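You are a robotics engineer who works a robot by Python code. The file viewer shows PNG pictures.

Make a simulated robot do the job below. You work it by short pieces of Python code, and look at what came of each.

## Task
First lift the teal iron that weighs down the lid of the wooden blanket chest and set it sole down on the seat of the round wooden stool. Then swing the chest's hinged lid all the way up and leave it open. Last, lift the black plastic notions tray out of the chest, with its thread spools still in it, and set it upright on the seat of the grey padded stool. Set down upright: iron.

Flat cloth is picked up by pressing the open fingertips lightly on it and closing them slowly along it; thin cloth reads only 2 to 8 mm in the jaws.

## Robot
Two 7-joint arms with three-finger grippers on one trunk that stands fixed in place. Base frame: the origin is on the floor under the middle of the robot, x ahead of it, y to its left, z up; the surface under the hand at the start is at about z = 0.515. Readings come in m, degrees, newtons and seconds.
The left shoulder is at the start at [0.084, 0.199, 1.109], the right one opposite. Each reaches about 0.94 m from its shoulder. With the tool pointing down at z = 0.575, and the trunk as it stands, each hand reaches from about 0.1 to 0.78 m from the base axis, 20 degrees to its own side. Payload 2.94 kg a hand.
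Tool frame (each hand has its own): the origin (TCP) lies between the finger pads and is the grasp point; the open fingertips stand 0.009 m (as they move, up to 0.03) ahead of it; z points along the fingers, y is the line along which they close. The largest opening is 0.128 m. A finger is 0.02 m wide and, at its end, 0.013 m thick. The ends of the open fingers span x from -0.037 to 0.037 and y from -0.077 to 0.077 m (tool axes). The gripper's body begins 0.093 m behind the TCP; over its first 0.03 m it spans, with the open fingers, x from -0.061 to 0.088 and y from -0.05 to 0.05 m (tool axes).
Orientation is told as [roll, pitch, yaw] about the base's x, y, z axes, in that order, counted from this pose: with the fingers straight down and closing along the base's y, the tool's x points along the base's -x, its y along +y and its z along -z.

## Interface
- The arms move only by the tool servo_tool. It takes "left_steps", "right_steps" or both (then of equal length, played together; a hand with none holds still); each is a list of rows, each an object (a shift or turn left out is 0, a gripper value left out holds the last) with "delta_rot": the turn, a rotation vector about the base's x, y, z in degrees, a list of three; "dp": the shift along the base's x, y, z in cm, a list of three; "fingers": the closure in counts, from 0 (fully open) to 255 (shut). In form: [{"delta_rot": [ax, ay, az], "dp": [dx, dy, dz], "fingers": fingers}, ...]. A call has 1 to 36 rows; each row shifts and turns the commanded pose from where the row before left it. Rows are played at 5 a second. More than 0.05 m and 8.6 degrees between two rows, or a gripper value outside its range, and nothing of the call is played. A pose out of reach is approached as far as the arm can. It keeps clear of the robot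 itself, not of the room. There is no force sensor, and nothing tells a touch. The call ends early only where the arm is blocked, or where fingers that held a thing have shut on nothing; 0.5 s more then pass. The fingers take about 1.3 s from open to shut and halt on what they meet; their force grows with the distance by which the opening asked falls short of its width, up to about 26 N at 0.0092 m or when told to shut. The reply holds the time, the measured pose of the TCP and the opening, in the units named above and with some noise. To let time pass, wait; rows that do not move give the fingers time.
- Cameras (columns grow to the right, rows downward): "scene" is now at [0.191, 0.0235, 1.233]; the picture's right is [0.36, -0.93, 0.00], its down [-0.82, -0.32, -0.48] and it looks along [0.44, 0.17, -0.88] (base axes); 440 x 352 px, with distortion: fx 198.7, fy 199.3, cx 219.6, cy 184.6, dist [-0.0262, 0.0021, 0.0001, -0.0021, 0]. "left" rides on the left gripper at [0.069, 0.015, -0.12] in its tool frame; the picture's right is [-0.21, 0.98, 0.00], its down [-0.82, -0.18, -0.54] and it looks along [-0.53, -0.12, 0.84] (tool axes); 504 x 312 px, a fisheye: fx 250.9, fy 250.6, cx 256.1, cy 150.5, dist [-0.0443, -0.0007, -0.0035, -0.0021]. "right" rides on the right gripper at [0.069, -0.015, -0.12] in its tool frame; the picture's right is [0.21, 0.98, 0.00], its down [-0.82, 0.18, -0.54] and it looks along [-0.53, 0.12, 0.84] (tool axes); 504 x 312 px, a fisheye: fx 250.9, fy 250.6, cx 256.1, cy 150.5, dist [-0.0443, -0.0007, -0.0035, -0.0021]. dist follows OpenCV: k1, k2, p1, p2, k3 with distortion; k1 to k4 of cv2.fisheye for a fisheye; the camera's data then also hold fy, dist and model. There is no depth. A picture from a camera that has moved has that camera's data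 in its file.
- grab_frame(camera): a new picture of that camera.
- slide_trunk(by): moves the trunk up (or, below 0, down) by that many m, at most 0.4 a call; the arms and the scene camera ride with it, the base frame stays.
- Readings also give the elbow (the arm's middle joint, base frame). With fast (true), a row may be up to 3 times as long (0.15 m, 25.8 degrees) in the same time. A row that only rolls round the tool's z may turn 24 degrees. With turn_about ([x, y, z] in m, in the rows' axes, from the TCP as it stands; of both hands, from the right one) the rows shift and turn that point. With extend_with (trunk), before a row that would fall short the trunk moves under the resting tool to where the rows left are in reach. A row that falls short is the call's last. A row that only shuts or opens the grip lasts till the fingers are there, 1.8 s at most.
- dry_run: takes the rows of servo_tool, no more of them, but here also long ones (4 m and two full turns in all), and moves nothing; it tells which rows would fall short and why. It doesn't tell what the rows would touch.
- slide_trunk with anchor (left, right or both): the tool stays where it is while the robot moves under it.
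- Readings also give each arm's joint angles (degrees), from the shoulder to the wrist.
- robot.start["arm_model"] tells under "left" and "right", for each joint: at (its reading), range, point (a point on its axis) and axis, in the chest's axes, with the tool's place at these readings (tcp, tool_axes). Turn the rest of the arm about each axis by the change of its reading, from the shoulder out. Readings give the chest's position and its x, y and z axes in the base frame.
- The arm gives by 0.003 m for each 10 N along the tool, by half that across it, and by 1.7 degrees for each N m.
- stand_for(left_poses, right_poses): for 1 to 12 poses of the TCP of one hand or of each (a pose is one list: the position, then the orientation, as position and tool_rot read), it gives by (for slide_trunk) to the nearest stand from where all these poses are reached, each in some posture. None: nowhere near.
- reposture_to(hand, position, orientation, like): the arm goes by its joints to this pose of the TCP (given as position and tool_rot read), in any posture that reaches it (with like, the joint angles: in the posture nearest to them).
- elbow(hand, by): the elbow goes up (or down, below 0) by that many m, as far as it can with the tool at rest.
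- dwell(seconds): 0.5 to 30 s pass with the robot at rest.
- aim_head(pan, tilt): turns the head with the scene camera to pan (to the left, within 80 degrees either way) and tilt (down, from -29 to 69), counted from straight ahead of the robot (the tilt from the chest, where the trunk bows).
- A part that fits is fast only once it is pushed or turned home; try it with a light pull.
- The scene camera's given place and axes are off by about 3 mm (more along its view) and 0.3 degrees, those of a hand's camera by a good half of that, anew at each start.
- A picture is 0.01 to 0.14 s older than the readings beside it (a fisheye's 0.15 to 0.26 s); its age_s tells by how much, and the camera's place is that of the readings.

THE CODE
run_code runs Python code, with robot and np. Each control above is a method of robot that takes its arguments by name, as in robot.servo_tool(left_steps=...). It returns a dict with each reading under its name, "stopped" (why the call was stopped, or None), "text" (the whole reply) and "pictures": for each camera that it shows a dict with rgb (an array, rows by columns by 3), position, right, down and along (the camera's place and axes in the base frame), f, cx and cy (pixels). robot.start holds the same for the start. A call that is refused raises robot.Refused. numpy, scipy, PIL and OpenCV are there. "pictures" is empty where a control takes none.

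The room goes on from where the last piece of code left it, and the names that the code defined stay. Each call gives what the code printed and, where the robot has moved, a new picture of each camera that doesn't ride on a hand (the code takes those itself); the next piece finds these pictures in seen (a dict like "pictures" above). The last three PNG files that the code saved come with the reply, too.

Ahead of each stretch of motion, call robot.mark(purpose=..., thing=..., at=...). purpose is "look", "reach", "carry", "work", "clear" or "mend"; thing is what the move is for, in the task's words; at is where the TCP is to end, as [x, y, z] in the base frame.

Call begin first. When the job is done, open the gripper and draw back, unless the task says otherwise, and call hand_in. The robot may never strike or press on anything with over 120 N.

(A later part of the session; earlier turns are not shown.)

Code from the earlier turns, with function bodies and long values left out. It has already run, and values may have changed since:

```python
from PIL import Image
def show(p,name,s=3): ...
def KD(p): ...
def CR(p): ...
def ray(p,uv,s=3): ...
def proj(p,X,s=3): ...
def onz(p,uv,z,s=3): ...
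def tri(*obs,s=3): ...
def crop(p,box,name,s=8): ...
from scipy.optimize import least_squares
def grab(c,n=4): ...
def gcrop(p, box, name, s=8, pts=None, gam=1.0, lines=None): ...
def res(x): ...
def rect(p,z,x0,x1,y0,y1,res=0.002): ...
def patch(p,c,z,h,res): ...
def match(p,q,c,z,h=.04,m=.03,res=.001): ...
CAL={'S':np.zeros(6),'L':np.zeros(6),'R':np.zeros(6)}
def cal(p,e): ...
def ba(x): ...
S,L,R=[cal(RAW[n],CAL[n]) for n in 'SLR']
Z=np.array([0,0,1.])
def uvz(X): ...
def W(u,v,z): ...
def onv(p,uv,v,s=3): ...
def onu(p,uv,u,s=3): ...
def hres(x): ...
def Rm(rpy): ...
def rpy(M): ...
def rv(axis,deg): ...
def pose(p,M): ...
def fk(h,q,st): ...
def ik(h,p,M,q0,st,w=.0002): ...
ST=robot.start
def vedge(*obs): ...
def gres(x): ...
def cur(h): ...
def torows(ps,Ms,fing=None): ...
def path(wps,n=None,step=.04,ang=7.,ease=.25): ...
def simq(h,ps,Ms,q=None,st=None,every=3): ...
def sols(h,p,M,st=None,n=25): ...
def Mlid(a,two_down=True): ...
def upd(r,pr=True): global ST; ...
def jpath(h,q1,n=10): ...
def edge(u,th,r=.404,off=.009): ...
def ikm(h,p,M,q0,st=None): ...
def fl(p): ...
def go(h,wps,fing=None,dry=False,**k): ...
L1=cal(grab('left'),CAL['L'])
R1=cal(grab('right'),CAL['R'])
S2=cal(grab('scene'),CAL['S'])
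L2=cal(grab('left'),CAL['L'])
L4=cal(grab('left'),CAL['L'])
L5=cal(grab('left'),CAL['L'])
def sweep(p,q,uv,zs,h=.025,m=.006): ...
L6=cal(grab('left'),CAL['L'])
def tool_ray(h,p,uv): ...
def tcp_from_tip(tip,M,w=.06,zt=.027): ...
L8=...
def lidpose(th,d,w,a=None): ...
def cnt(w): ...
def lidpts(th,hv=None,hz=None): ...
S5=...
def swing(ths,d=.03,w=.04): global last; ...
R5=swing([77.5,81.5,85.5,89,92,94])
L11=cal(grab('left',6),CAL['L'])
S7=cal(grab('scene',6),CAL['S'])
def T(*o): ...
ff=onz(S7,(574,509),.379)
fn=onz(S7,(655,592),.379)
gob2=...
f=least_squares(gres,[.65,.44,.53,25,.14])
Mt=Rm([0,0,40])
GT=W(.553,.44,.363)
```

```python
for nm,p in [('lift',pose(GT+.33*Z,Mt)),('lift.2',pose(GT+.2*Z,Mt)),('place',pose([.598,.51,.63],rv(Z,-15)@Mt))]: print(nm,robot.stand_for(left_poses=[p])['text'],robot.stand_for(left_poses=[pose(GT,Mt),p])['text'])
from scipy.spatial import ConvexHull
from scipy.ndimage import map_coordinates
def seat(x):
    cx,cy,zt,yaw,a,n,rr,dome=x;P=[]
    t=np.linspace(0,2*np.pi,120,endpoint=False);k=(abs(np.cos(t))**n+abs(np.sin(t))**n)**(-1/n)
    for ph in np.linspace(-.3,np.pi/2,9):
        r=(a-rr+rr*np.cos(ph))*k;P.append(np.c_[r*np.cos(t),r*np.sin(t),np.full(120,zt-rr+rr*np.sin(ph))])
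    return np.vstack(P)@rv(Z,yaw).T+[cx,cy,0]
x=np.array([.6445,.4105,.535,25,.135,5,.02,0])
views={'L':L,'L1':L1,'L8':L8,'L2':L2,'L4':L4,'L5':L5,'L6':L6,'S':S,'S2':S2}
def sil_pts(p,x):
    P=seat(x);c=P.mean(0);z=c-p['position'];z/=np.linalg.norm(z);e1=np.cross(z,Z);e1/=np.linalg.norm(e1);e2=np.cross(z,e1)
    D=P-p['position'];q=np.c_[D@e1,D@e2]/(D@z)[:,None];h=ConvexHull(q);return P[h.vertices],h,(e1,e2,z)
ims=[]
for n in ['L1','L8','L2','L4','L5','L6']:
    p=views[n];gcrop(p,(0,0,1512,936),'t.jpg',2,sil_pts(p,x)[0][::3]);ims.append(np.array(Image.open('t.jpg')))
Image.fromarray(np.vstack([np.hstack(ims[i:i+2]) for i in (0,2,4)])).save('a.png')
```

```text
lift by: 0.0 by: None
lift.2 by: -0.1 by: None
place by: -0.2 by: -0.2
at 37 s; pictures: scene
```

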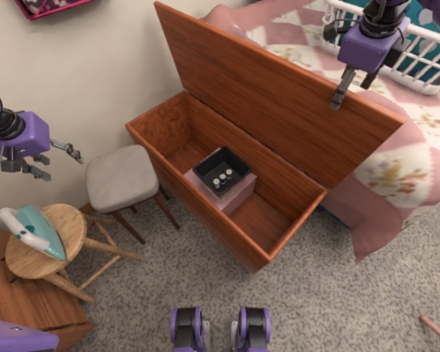

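View /workdir/runs/start0/a.png

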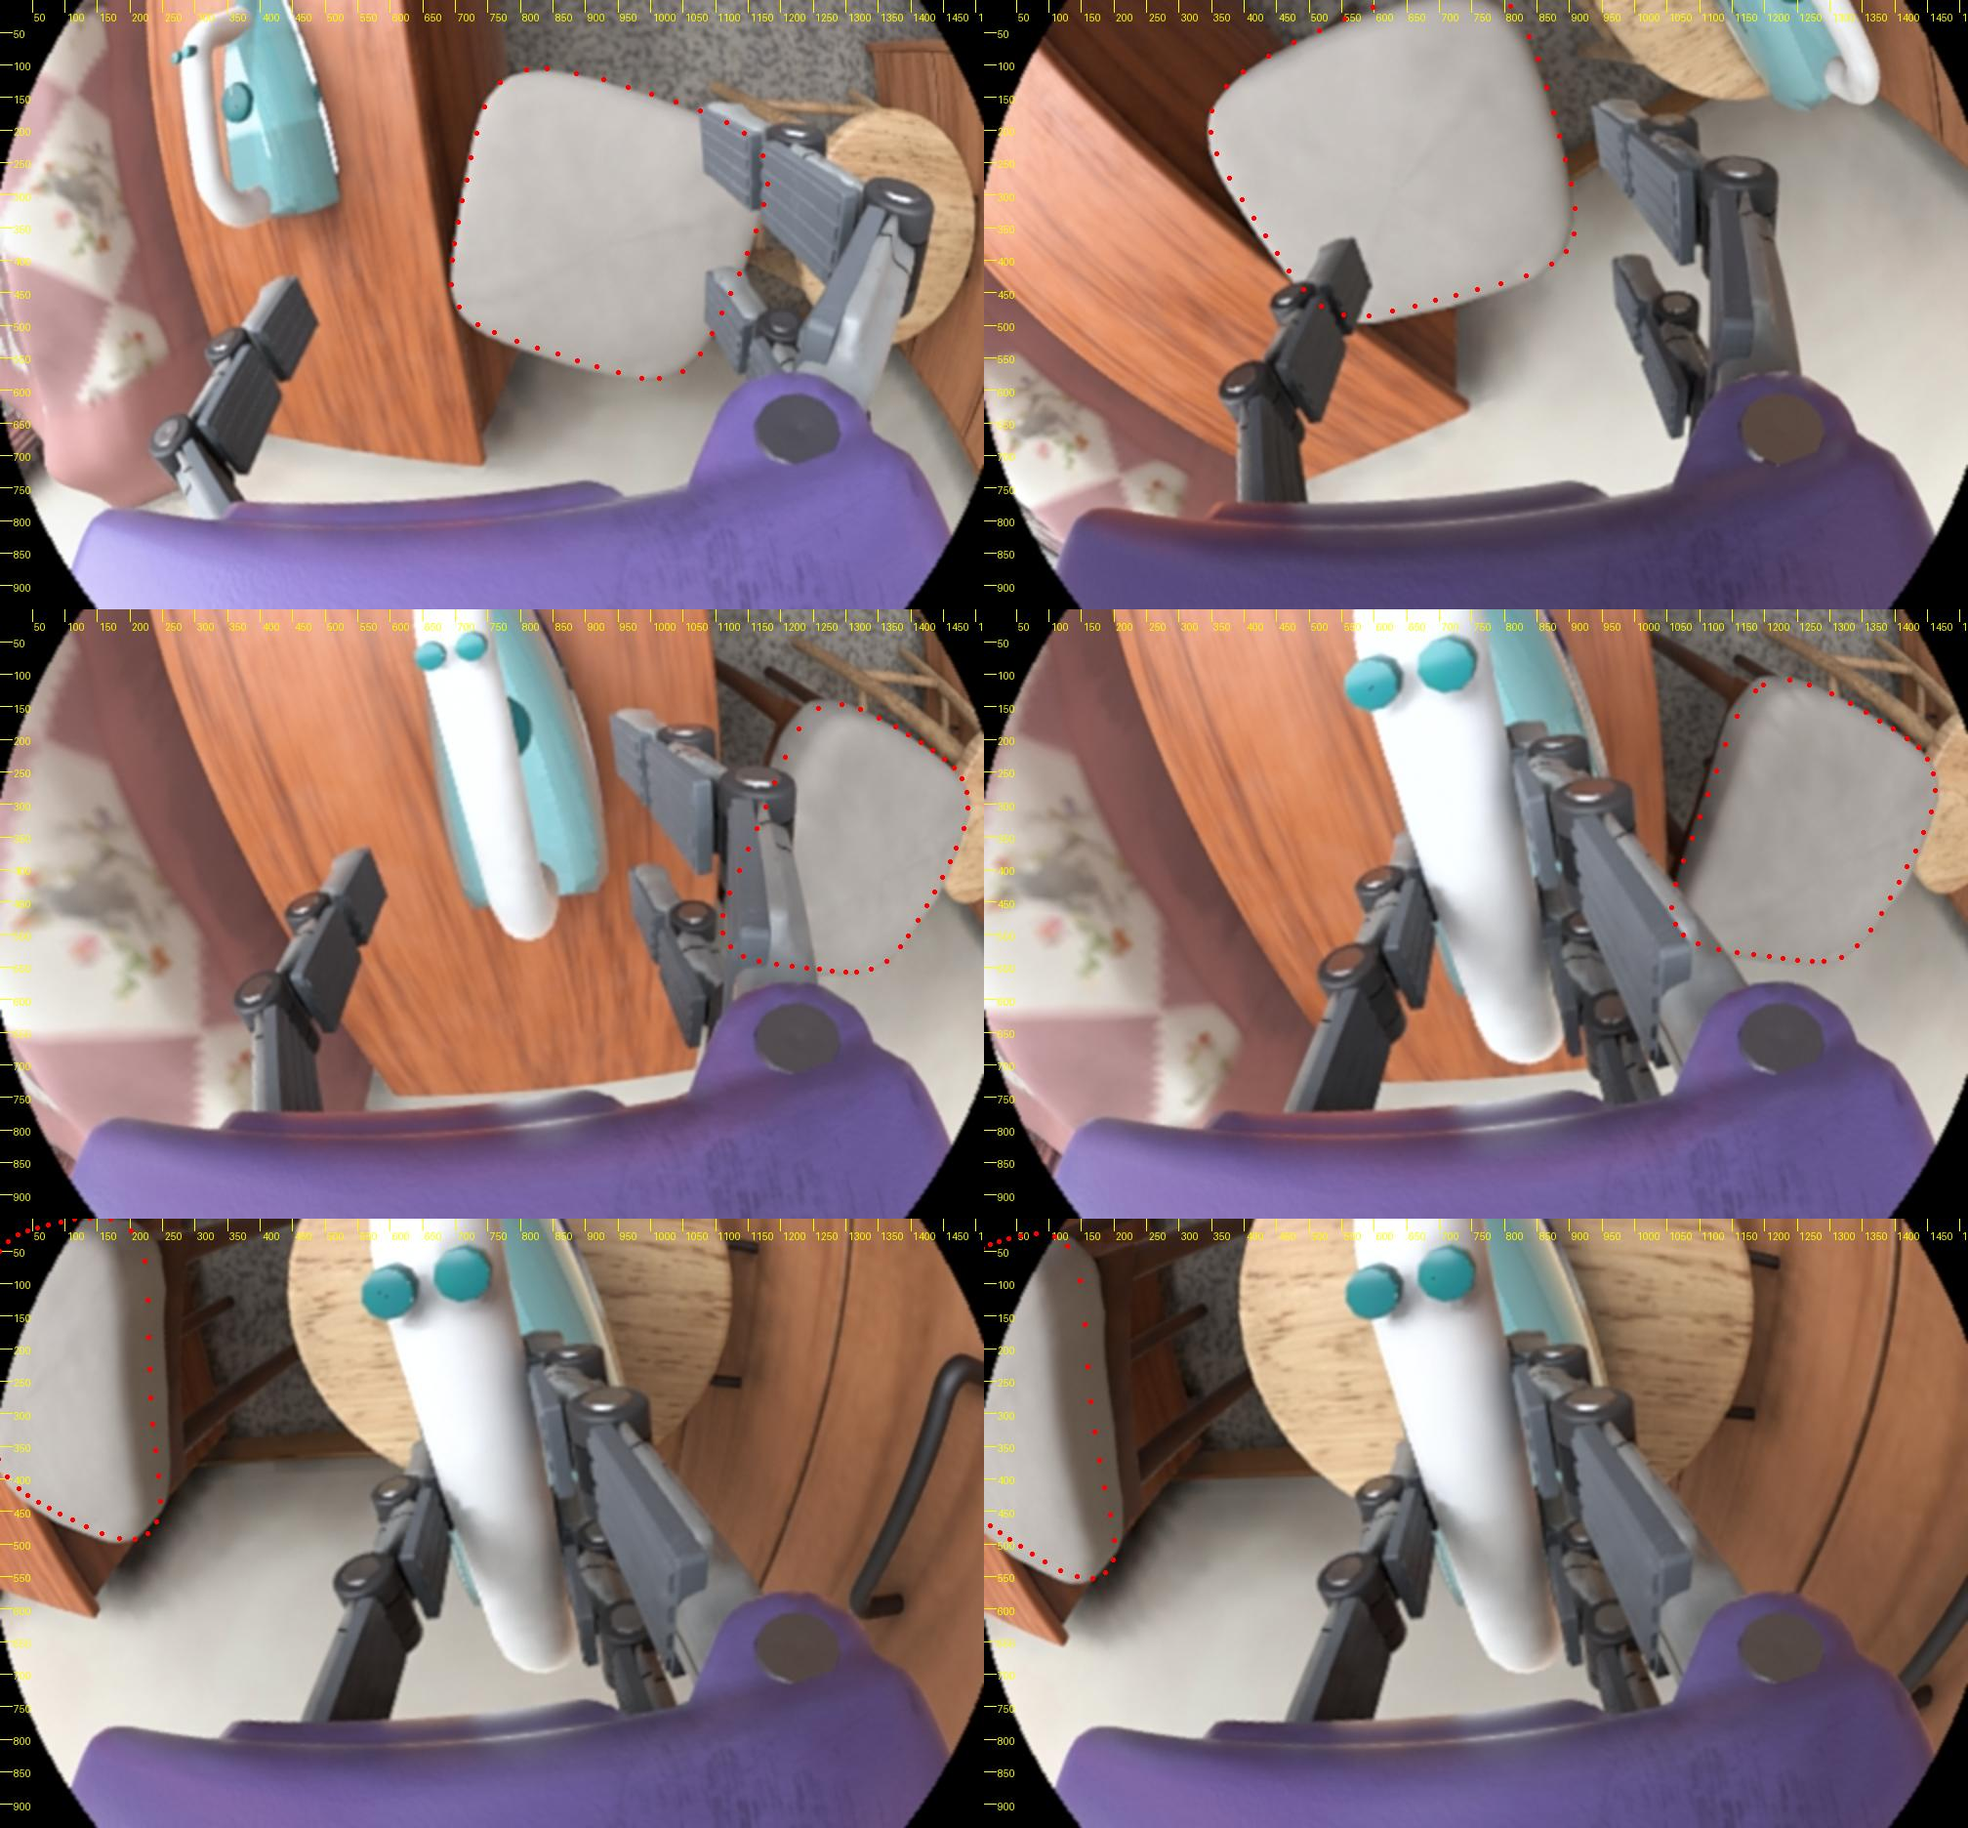

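```python
Mt=rv(rv(Z,41)@np.array([0,-1.,0]),4)@Rm([0,0,41]);GT=W(.544,.441,.363)
pR,MR=cur('right')
wr=[(pR,MR),(pR+W(0,-.012,.06),MR),(W(.13,.60,.97),Rm([10,0,-128])),(W(-.06,.55,.85),Rm([0,0,-120]))]
wl=[cur('left'),(np.array([.65,.2,.72]),Rm([0,-5,35])),(GT+.27*Z,Mt)]
ps,Ms=path(wr,step=.04,ease=.22);n=len(ps)-1;rr=torows(ps,Ms)
pl,Ml=path(wl,n=n,ease=.22);lr=torows(pl,Ml,[165]*n)
t=robot.dry_run(left_steps=lr,right_steps=rr)['text'];print(n,t)
if 'every row' in t:
    robot.mark(purpose='reach',thing="black plastic notions tray",at=fl(GT))
    upd(robot.servo_tool(left_steps=lr,right_steps=rr))
    L12=cal(grab('left',6),CAL['L']);S8=cal(grab('scene'),CAL['S'])
    rim=np.array([W(.6373,.6754,.379),W(.4323,.6575,.379),ff,fn])
    gcrop(L12,(0,0,1512,936),'a.png',3,rim,gam=.7);gcrop(S8,(0,0,1320,1056),'b.png',3,lidpts(81))
```

```text
15 every row is in reach
t: 40.6
left_position: [0.6966, 0.0748, 0.6339]
left_tool_rot: [-0.1, -3.9, 40.9]
left_width: 0.0456
left_joint angles: [83.9, 32.1, -42.2, 67.1, 47.6, -90.6, 82.2]
left_elbow: [0.4181, 0.2712, 0.884]
right_position: [0.3464, -0.4315, 0.8475]
right_tool_rot: [0.0, 0.2, -120.2]
right_width: 0.0804
right_joint angles: [106.5, 134.3, -91.2, 134.5, -82.3, 66.4, -36.7]
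right_elbow: [0.0489, -0.5256, 1.2153]
left joints allow a turn about the tool's z of: [120.0, -140.0]
right joints allow a turn about the tool's z of: [210.0, -130.0]
trunk travel left (down, up): [-0.292, 0.255]
chest position: [0.0744, 0.0004, 1.0913]
chest axes: [[0.8201, -0.0001, -0.5722], [0.0001, 1.0, -0.0001], [0.5722, 0.0, 0.8201]]
head pan, tilt: [0.0, 59.9]
at 41 s; pictures: scene, a.png, b.png
```

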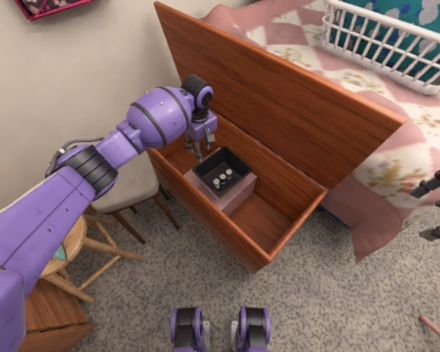

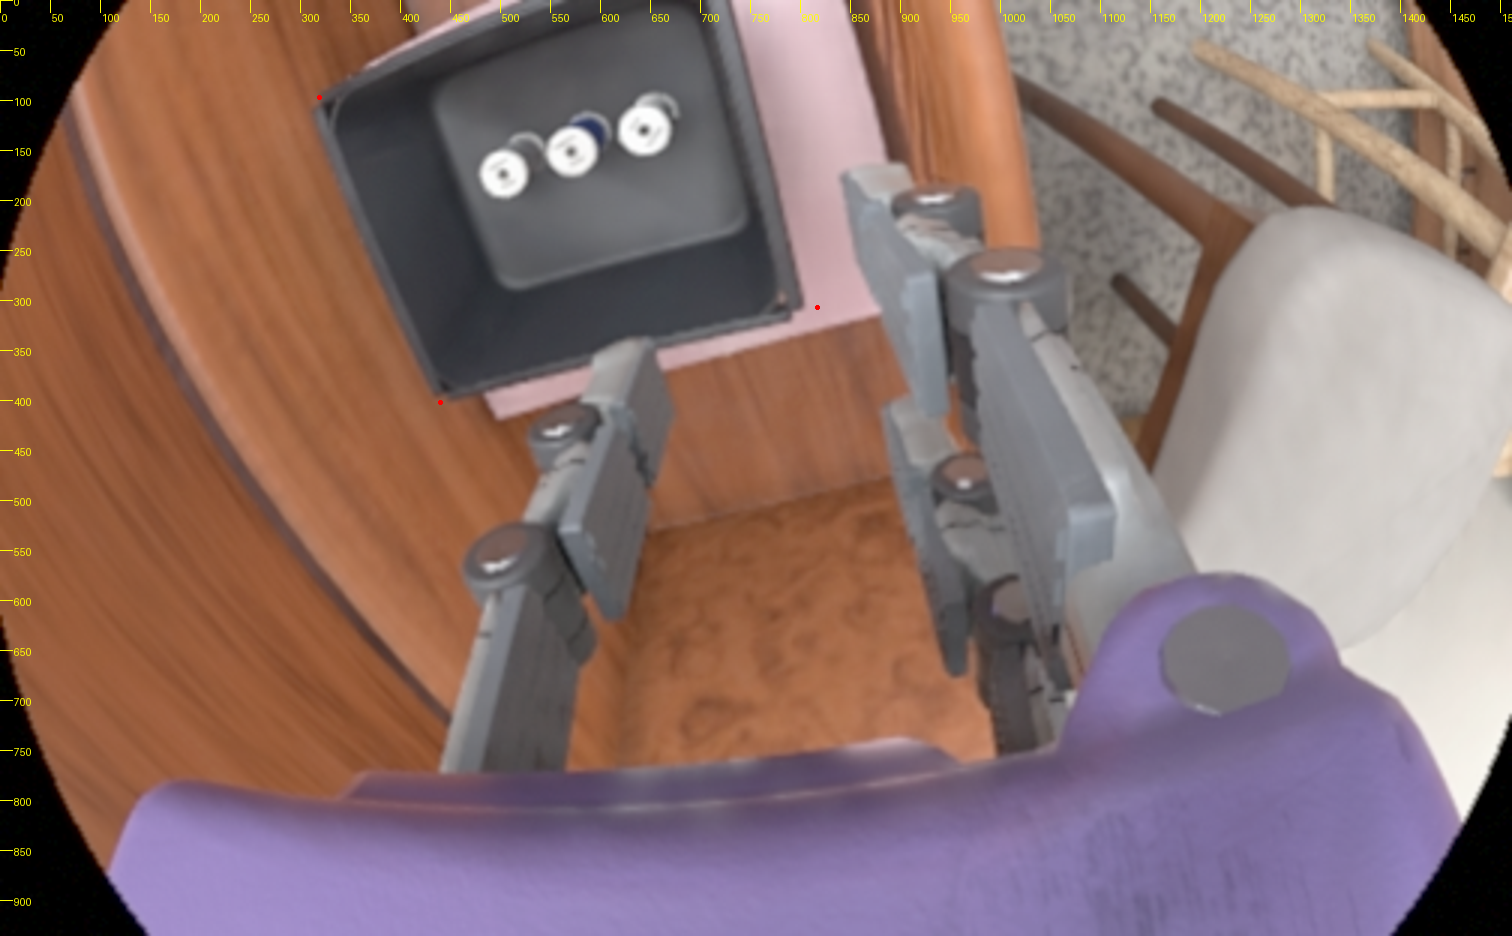

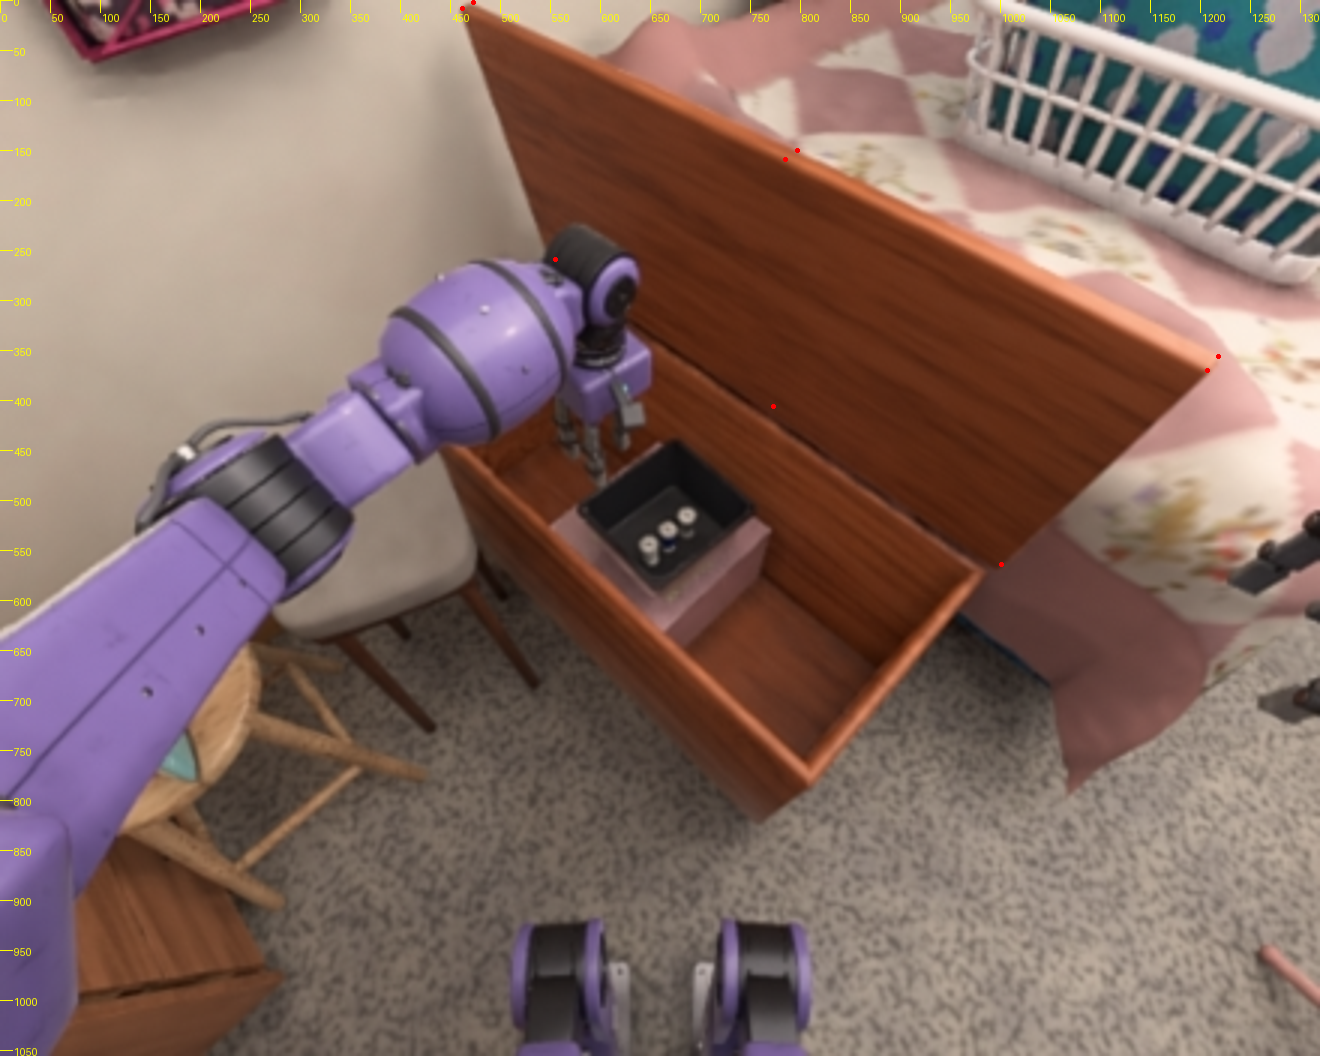

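```python
gcrop(L12,(600,0,900,380),'a.png',9,gam=.55);gcrop(L12,(290,30,620,430),'b.png',8,gam=.55)
print('spools',T((S7,(687,515)),(L11,(214,300)),(L12,(503,174))),T((S7,(667.5,529)),(L11,(232,274)),(L12,(571,151))),T((S7,(649,544)),(L12,(644,130))))
print('bf',T((S7,(677,436)),(L11,(238,438)),(L12,(440,402))),'bn',T((S7,(757,508)),(L11,(111,316)),(L12,(309,103))),'ff',T((S7,(574,509)),(L12,(807,317))))
```

```text
spools (array([0.5287, 0.5933, 0.3241]), [0.0014, 0.0008, 0.0017]) (array([0.532 , 0.5484, 0.3236]), [0.002, 0.0005, 0.0022]) (array([0.5353, 0.5054, 0.3193]), [0.0014, 0.0014])
bf (array([0.6374, 0.6761, 0.377 ]), [0.0006, 0.0008, 0.0007]) bn (array([0.4321, 0.6604, 0.3803]), [0.003, 0.0003, 0.0033]) ff (array([0.6624, 0.447 , 0.3545]), [0.0004, 0.0004])
at 41 s; pictures: a.png, b.png
```

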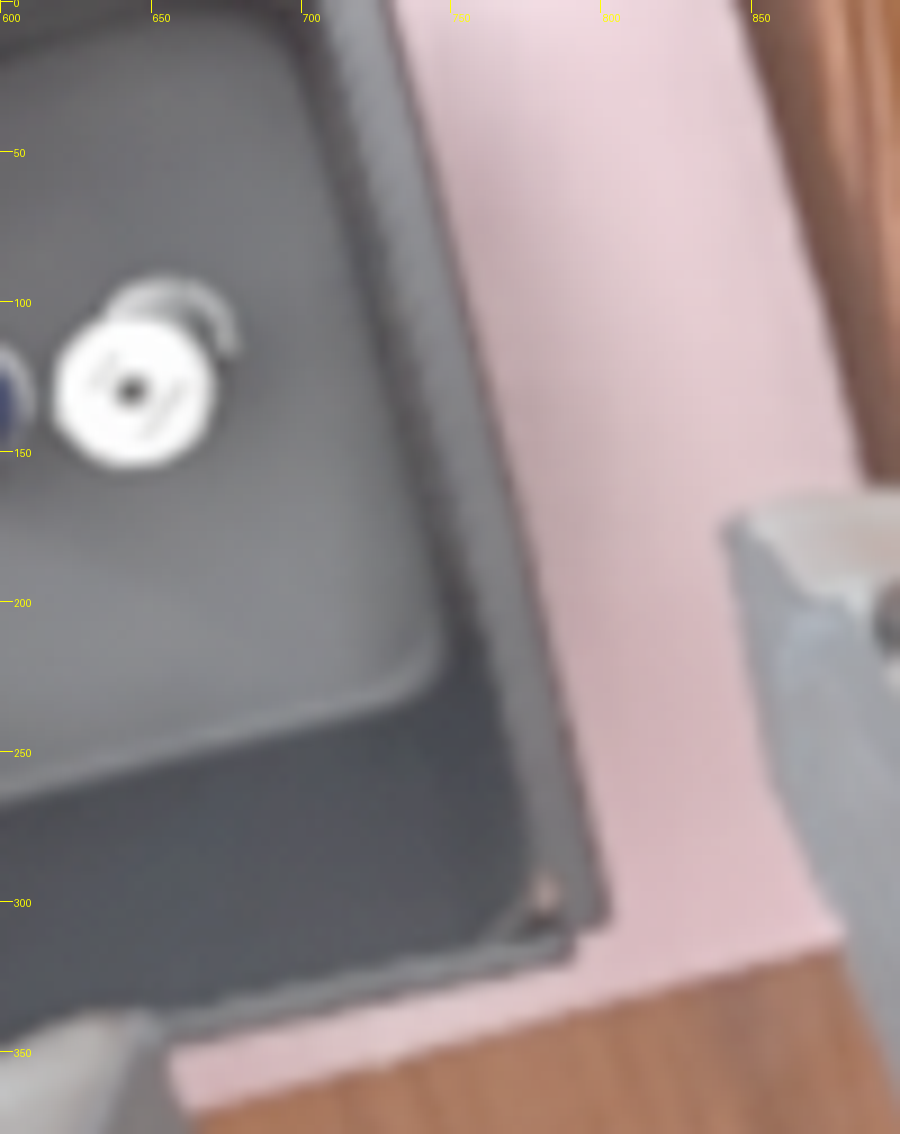

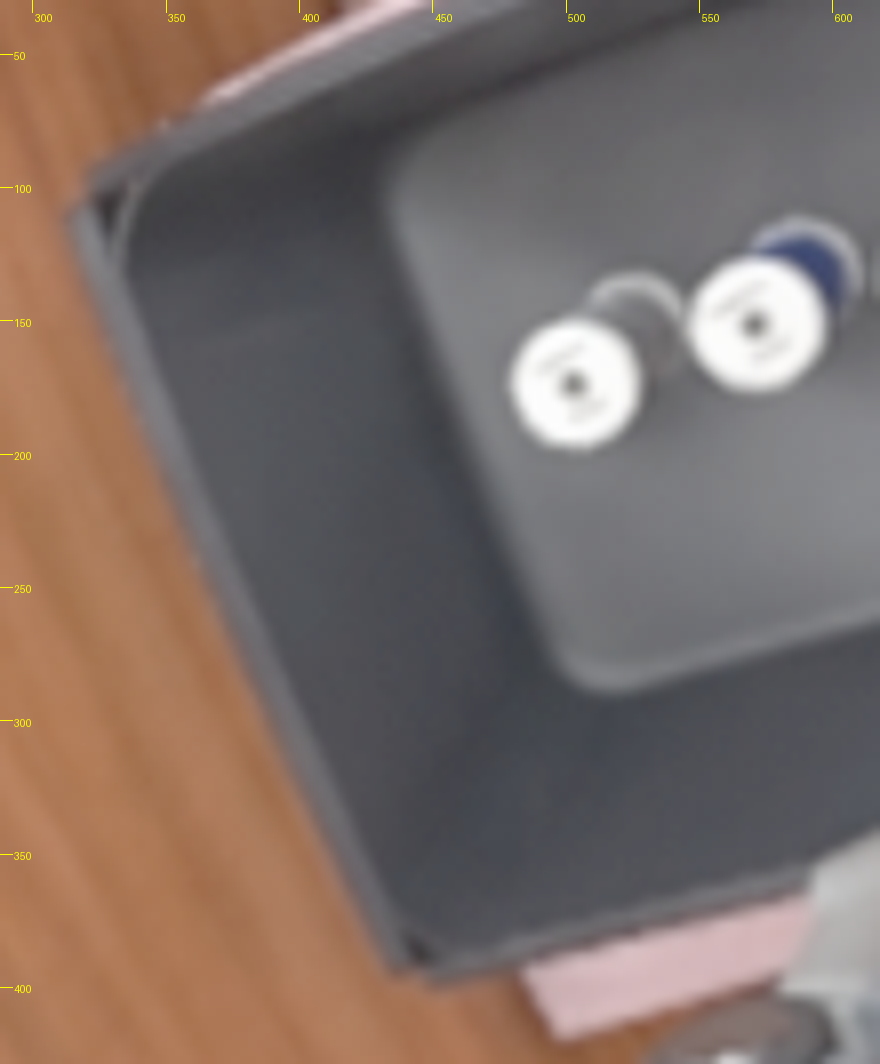

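```python
for nm,uv,z in [('lip out',(731,0),.377),('lip out',(804,305),.377),('lip in',(708,0),.377),('lip in',(775,270),.377),('floor f',(712,60),.277),('floor f',(747,200),.277),('b out',(311,112),.377),('b out',(435,393),.377),('b in',(340,145),.377),('b in',(436,370),.377),('floor b',(440,125),.277),('floor b',(490,265),.277),('far out',(450,399),.377),('far out',(790,321),.377),('far in',(760,316),.377),('floor far',(620,263),.277),('near out',(370,66),.377),('floor near',(560,43),.277)]:
    print(nm,uvz(onz(L12,uv,z)))
print('quilt',T((S7,(659,440)),(L11,(318,432)),(L12,(497,420))))
print('chest inner top',uvz(onz(L12,(925,20),.495)),uvz(onz(L12,(995,20),.495)))
# single finger's inner edge, on the face x=+0.0095 (tool frame)
for nm,uv in [('tip',(655,345)),('mid start',(632,415)),('mid end',(577,528))]:
    o,d=tool_ray('left',None,uv);print(nm,o+d*(.0088-o[0])/d[0])
for nm,uv in [('tip',(455,425)),('dist end',(378,503)),('mid start',(385,528)),('mid end',(308,635))]:
    o,d=tool_ray('left',None,uv);print('open',nm,o+d*(.0088-o[0])/d[0])
for nm,uv in [('mid start',(668,410)),('mid end',(630,522))]:
    o,d=tool_ray('left',None,uv);print('w28',nm,o+d*(.0088-o[0])/d[0])
gcrop(L12,(430,130,1150,720),'a.png',5,gam=1.1)
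```

```text
lip out [0.4747 0.434  0.377 ]
lip out [0.6442 0.445  0.377 ]
lip in [0.4714 0.4444 0.377 ]
lip in [0.6198 0.4543 0.377 ]
floor f [0.5104 0.4607 0.277 ]
floor f [0.607  0.4674 0.277 ]
b out [0.4369 0.6676 0.377 ]
b out [0.6306 0.6768 0.377 ]
b in [0.4641 0.6581 0.377 ]
b in [0.6161 0.6675 0.377 ]
floor b [0.4848 0.6433 0.277 ]
floor b [0.593  0.6517 0.277 ]
far out [0.6378 0.669  0.377 ]
far out [0.6516 0.4549 0.377 ]
far in [0.6439 0.4698 0.377 ]
floor far [0.6237 0.5625 0.277 ]
near out [0.4316 0.6209 0.377 ]
floor near [0.4663 0.5461 0.277 ]
quilt (array([0.7193, 0.7119, 0.2687]), [0.0016, 0.0006, 0.0014])
chest inner top [0.4954 0.3697 0.495 ] [0.4995 0.3458 0.495 ]
tip [ 0.0088 -0.0218  0.0245]
mid start [ 0.0088 -0.0219 -0.005 ]
mid end [ 0.0088 -0.0254 -0.0361]
open tip [ 0.0088 -0.0639  0.0072]
open dist end [ 0.0088 -0.0717 -0.0182]
open mid start [ 0.0088 -0.0654 -0.0271]
open mid end [ 0.0088 -0.0695 -0.0532]
w28 mid start [ 0.0088 -0.0152 -0.0059]
w28 mid end [ 0.0088 -0.0171 -0.0367]
at 41 s; pictures: a.png
```

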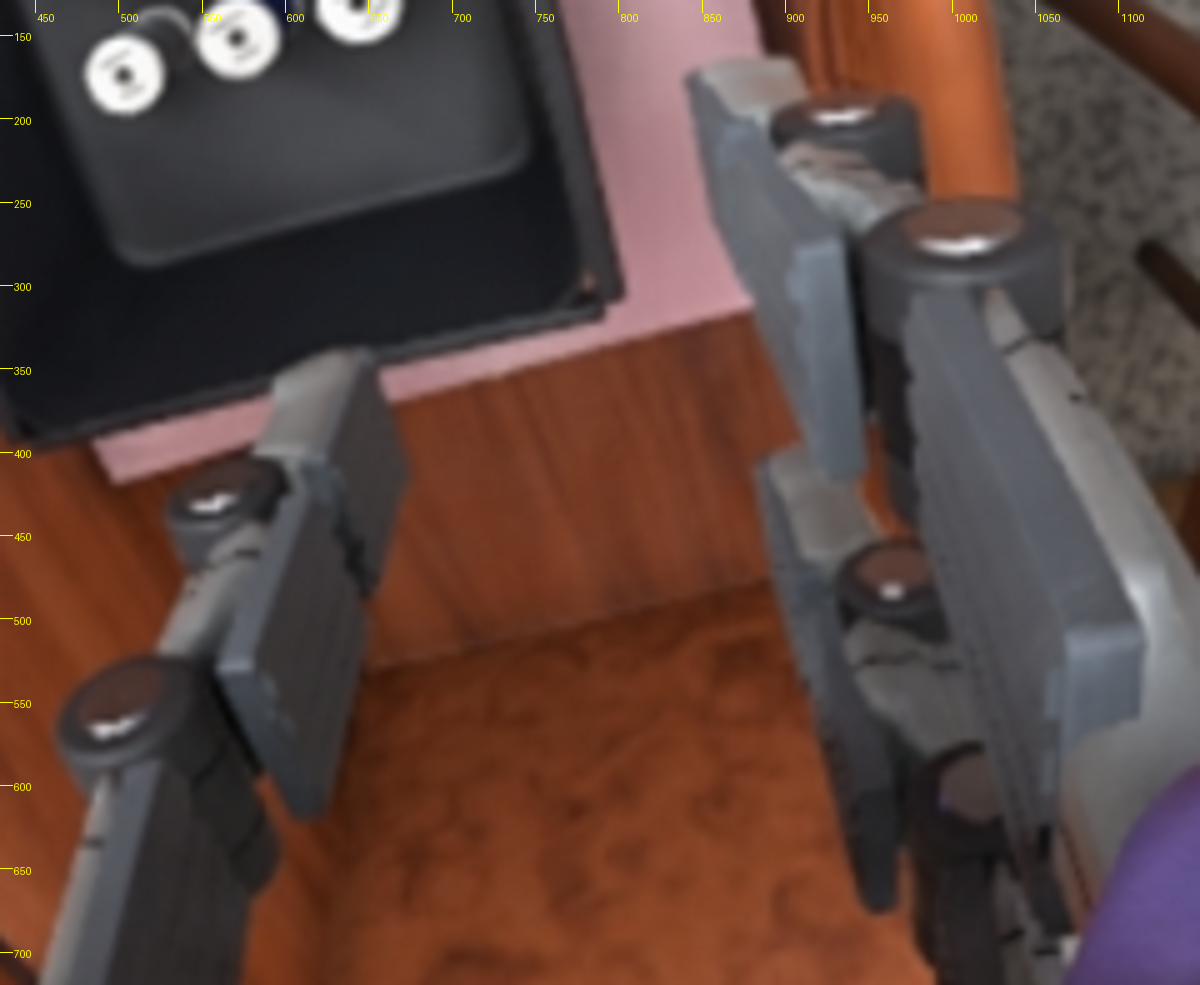

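```python
pL,ML=cur('left')
box=np.array([[x,y,z] for x in (-.061,.06) for y in (-.05,.05) for z in (-.093,-.123,-.153)])
gcrop(S8,(500,220,720,500),'a.png',11,pL+box@ML.T)
gcrop(S5,(880,0,1250,380),'b.png',8,np.array([0.6207,-0.2829,0.8971])+box@Rm([28.4,0.1,-134.7]).T)
gcrop(L12,(800,0,1100,260),'c.png',9,np.array([W(u,v,.495) for u in np.arange(.49,.6,.02) for v in (.346,.364)]))
```

```text
at 41 s; pictures: a.png, b.png, c.png
```

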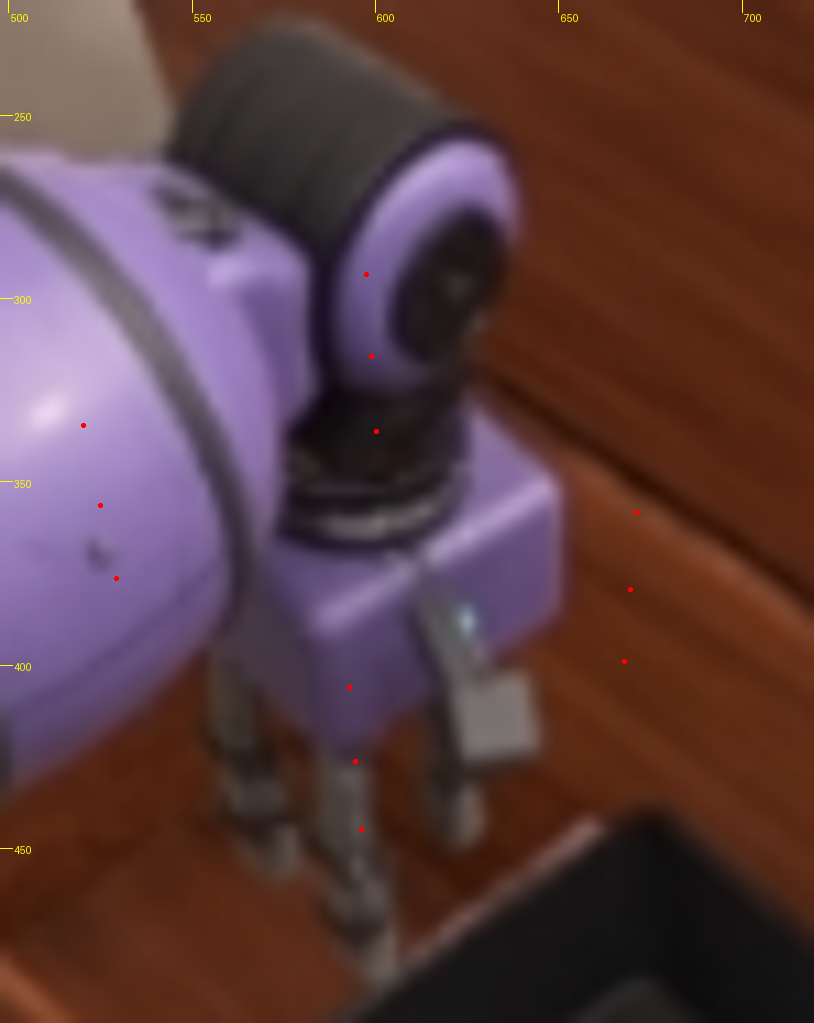

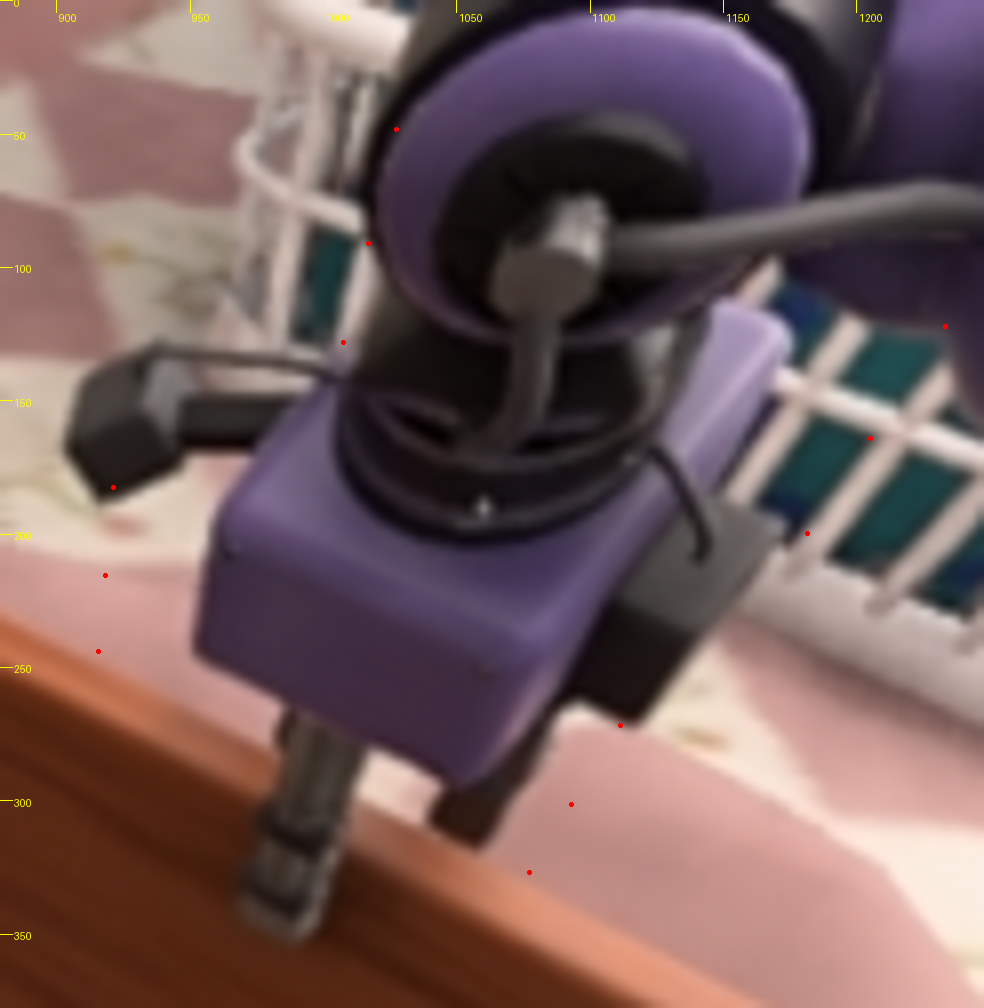

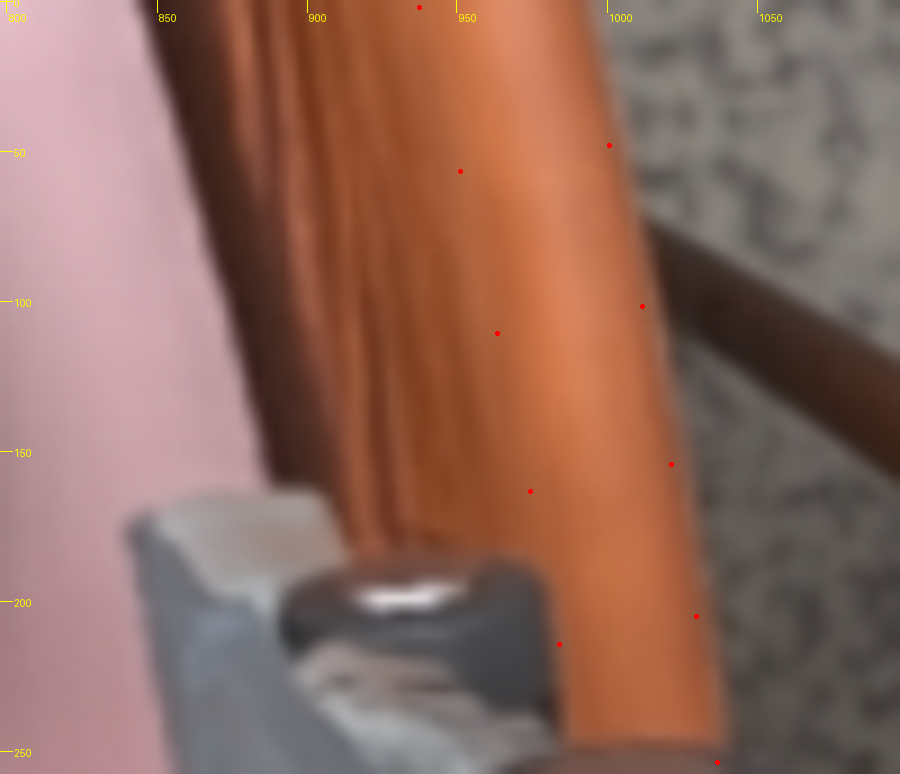

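```python
YT=41.3;Ut=rv(Z,YT)@np.array([1.,0,0]);Vt=rv(Z,YT)@np.array([0,-1.,0])
Mg=rv(Ut,-9)@Rm([0,0,YT]);print(uvz(Mg[:,2]))
LIP=W(.543,.444,.377);GT=LIP+.017*Mg[:,2]
robot.mark(purpose='reach',thing="black plastic notions tray",at=fl(GT))
upd(robot.slide_trunk(by=-0.19))
L13=cal(grab('left',6),CAL['L'])
lip=np.array([LIP+a*Ut+b*Vt for a in np.arange(-.09,.1,.03) for b in (-.0052,.0052)])
gcrop(L13,(0,0,1512,936),'a.png',3,lip,gam=.7)
```

```text
[-0.0101  0.1561 -0.9877]
t: 43.5
left_position: [0.6983, 0.0728, 0.4433]
left_tool_rot: [-0.1, -3.8, 40.9]
left_width: 0.0456
left_joint angles: [80.1, 25.5, -19.6, 82.9, 27.0, -106.8, 76.0]
left_elbow: [0.4102, 0.2446, 0.604]
right_position: [0.3489, -0.4326, 0.6542]
right_tool_rot: [-0.9, -0.5, -120.3]
right_width: 0.0804
right_joint angles: [102.3, 146.8, -83.7, 139.9, -77.6, 59.6, -42.6]
right_elbow: [0.0685, -0.4877, 1.0596]
trunk travel left (down, up): [-0.102, 0.445]
chest position: [0.1291, 0.0006, 0.8917]
chest axes: [[0.7056, 0.0, -0.7087], [0.0, 1.0, 0.0], [0.7087, 0.0, 0.7056]]
head pan, tilt: [0.0, 59.9]
at 44 s; pictures: scene, a.png
```

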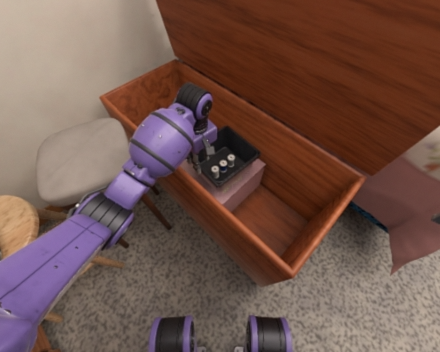

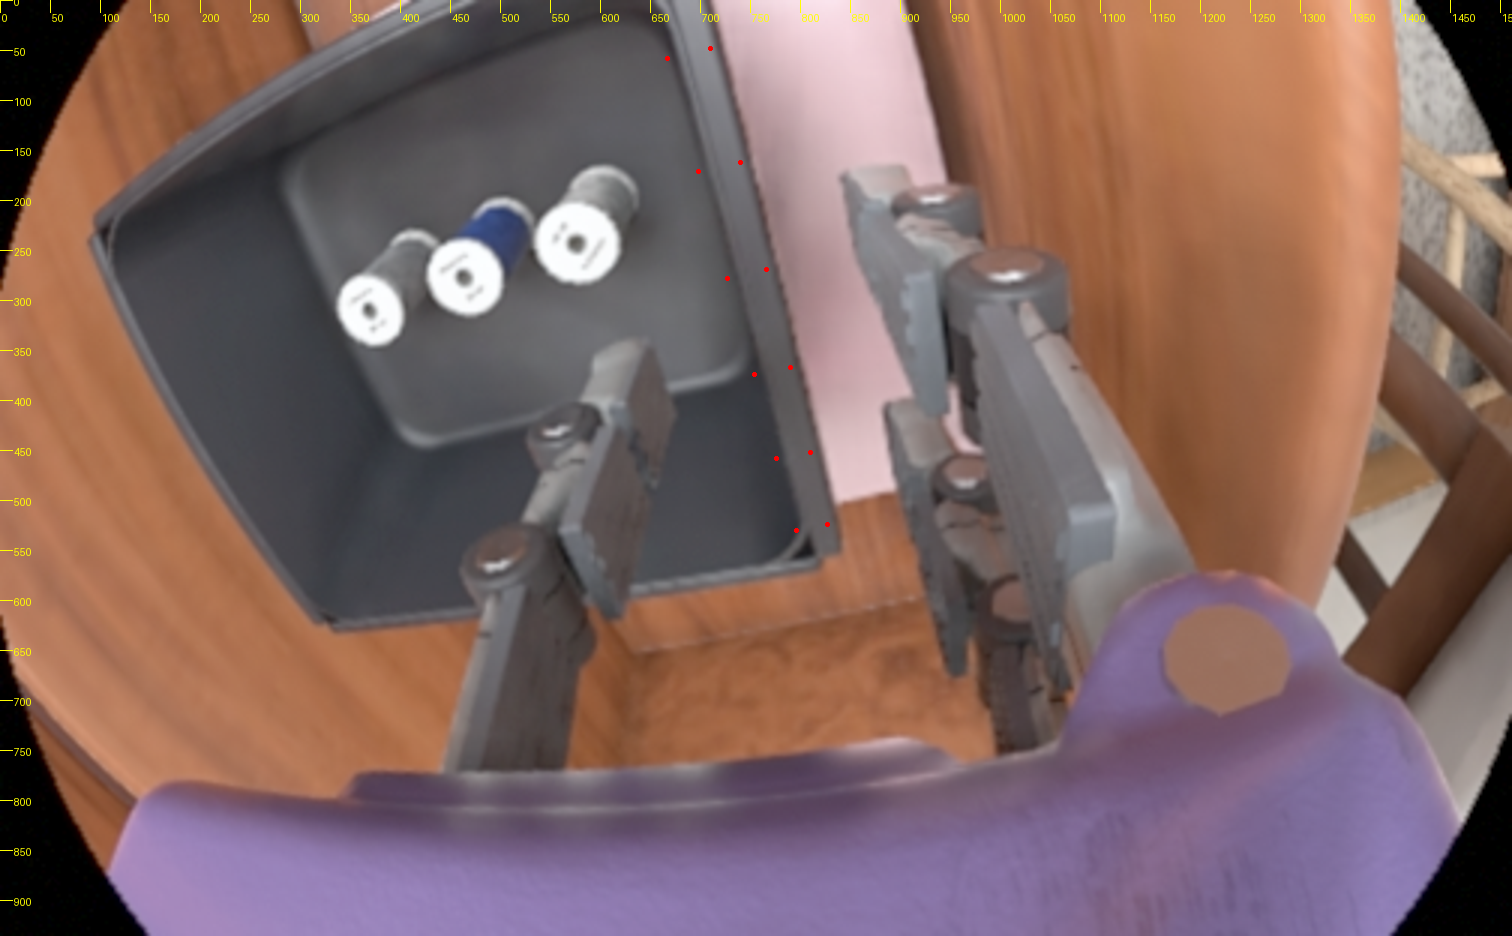

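```python
print('spool1',T((L12,(644,130)),(L13,(577,243))),'spool3',T((L12,(503,174)),(L13,(370,310))))
print('corner',T((L12,(804,307)),(L13,(842,552))),T((L12,(435,394)),(L13,(314,624))),T((L12,(311,112)),(L13,(88,240))))
for uv in [(703,0),(790,300),(842,550),(665,0),(748,300),(798,500)]: print(uvz(onz(L13,uv,.377)))
s1=tri((L12,(644,130)),(L13,(577,243)))[0]
for z in (.27,.275,.28): print(z,uvz(onz(L13,(603,166),z)-s1),uvz(onz(L13,(638,195),z)-s1))
print(uvz(onz(L13,(621,245),s1[2])-s1))
def clear_fore(q):
    _,_,J=fk('left',q,ST);a=(J[4]-J[5]);a/=np.linalg.norm(a);return [(uvz(J[5]+a*t).round(3)) for t in (.08,.13,.18)],J[3]
q=np.array(ST['left_joint angles']);print(clear_fore(q))
q1,e=ik('left',GT,Mg,q,ST);print(q1,clear_fore(q1))
S9=cal(grab('scene'),CAL['S']);_,_,J=fk('left',q,ST);a=(J[4]-J[5]);a/=np.linalg.norm(a);sd=np.cross(a,J[5]-S9['position']);sd/=np.linalg.norm(sd)
gcrop(S9,(100,200,850,800),'a.png',4,np.array([J[5]+a*t+sd*s for t in (.08,.13,.18) for s in (-.06,0,.06)]))
```

```text
spool1 (array([0.5365, 0.5063, 0.3151]), [0.0017, 0.0017]) spool3 (array([0.5316, 0.5998, 0.3119]), [0.0014, 0.0014])
corner (array([0.6447, 0.4439, 0.3788]), [0.0013, 0.0013]) (array([0.6334, 0.6782, 0.3745]), [0.0014, 0.0014]) (array([0.4365, 0.6734, 0.3686]), [0.0004, 0.0004])
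[0.4712 0.433  0.377 ]
[0.5534 0.4354 0.377 ]
[0.6457 0.4427 0.377 ]
[0.4683 0.4413 0.377 ]
[0.5502 0.446  0.377 ]
[0.6202 0.4511 0.377 ]
0.27 [-0.0138 -0.0075 -0.0451] [ 0.0025 -0.0166 -0.0451]
0.275 [-0.0147 -0.0089 -0.0401] [ 0.0013 -0.0178 -0.0401]
0.28 [-0.0156 -0.0102 -0.0351] [ 0.0002 -0.019  -0.0351]
[ 0.0072 -0.0156  0.    ]
([array([0.519, 0.365, 0.657]), array([0.511, 0.318, 0.642]), array([0.504, 0.271, 0.627])], array([0.4117, 0.2441, 0.6049]))
[ 73.3454  24.1985 -17.2065  77.1734  28.6772 -89.2665  71.1003] ([array([0.524, 0.333, 0.585]), array([0.511, 0.285, 0.578]), array([0.498, 0.238, 0.571])], array([0.3757, 0.2505, 0.5778]))
at 44 s; pictures: a.png
```

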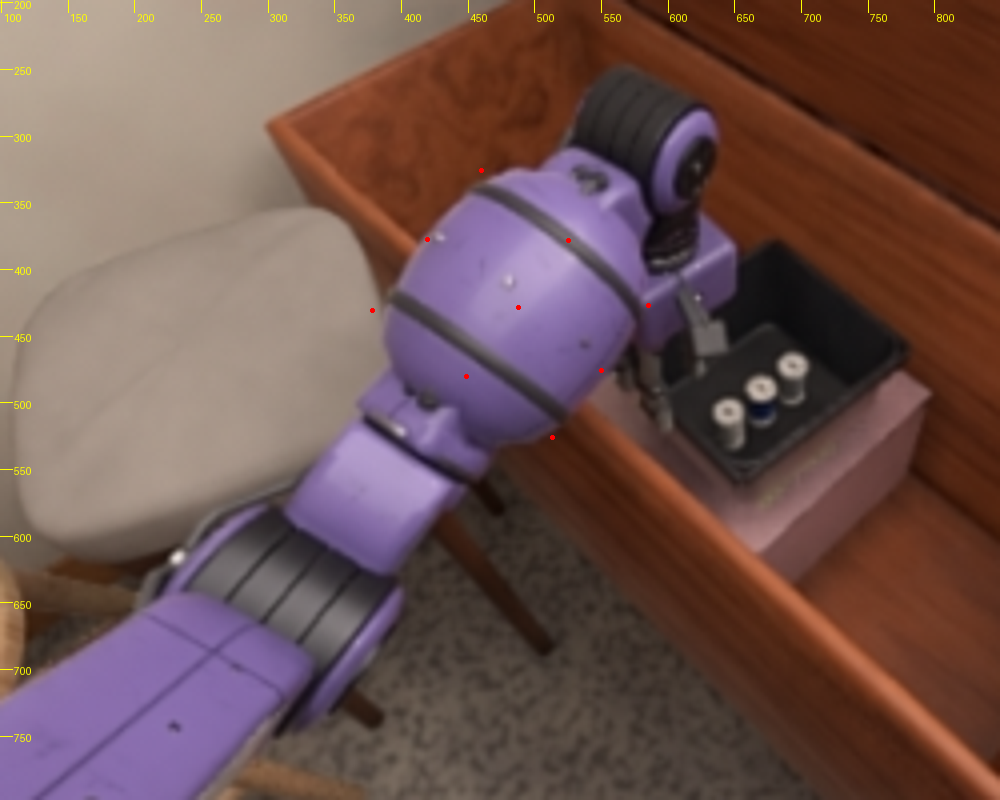

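```python
print(uvz(onz(L13,(1401,100),.495)),uvz(onz(L13,(1360,450),.495)))
Mg=rv(Ut,-7.5)@Rm([0,0,YT]);LIP=W(.543,.4405,.376);GT=LIP+.018*Mg[:,2]
robot.mark(purpose='reach',thing="black plastic notions tray",at=fl(GT))
r=go('left',[(GT,Mg)],n=5)
L14=cal(grab('left'),CAL['L']);gcrop(L14,(0,0,1512,936),'a.png',3,gam=.7)
err=uvz(cur('left')[0]-GT);print(err)
if r and not r['stopped'] and np.abs(err).max()<.004:
    upd(robot.servo_tool(left_steps=[{'fingers':195},{'fingers':255}][1:]))
    L15=cal(grab('left'),CAL['L']);gcrop(L15,(0,0,1512,936),'b.png',3,gam=.7)
```

```text
[0.4892 0.3506 0.495 ] [0.5393 0.3521 0.495 ]
5 rows: every row is in reach
t: 45.0
left_position: [0.6951, 0.0694, 0.3584]
left_tool_rot: [-7.5, -0.2, 41.3]
left_width: 0.0456
left_joint angles: [73.3, 24.1, -17.4, 77.1, 27.9, -90.5, 71.1]
left_elbow: [0.3746, 0.2501, 0.5776]
right_position: [0.3491, -0.4326, 0.6538]
right_tool_rot: [-0.9, -0.5, -120.3]
right_width: 0.0804
right_joint angles: [102.2, 146.7, -83.7, 139.9, -77.7, 59.6, -42.6]
right_elbow: [0.0685, -0.4877, 1.0596]
left joints allow a turn about the tool's z of: [230.0, -140.0]
trunk travel left (down, up): [-0.102, 0.445]
chest position: [0.1291, 0.0006, 0.8917]
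chest axes: [[0.7056, 0.0001, -0.7087], [0.0, 1.0, 0.0001], [0.7087, 0.0, 0.7056]]
head pan, tilt: [0.0, 59.9]
[-0.0023 -0.0004  0.0002]
t: 45.9
left_position: [0.6953, 0.0693, 0.3581]
left_tool_rot: [-7.6, -0.2, 41.4]
left_width: 0.0108
left_joint angles: [73.3, 24.0, -17.3, 77.2, 27.8, -90.3, 71.2]
left_elbow: [0.3743, 0.2446, 0.5756]
right_position: [0.3497, -0.4317, 0.6528]
right_tool_rot: [-0.9, -0.5, -120.3]
right_width: 0.0804
right_joint angles: [102.2, 146.7, -83.7, 139.9, -77.7, 59.6, -42.5]
right_elbow: [0.0685, -0.4877, 1.0596]
left joints allow a turn about the tool's z of: [230.0, -140.0]
trunk travel left (down, up): [-0.102, 0.445]
chest position: [0.1292, 0.0006, 0.8916]
chest axes: [[0.7055, 0.0, -0.7087], [0.0, 1.0, 0.0], [0.7087, 0.0, 0.7055]]
head pan, tilt: [0.0, 59.9]
at 46 s; pictures: scene, a.png, b.png
```

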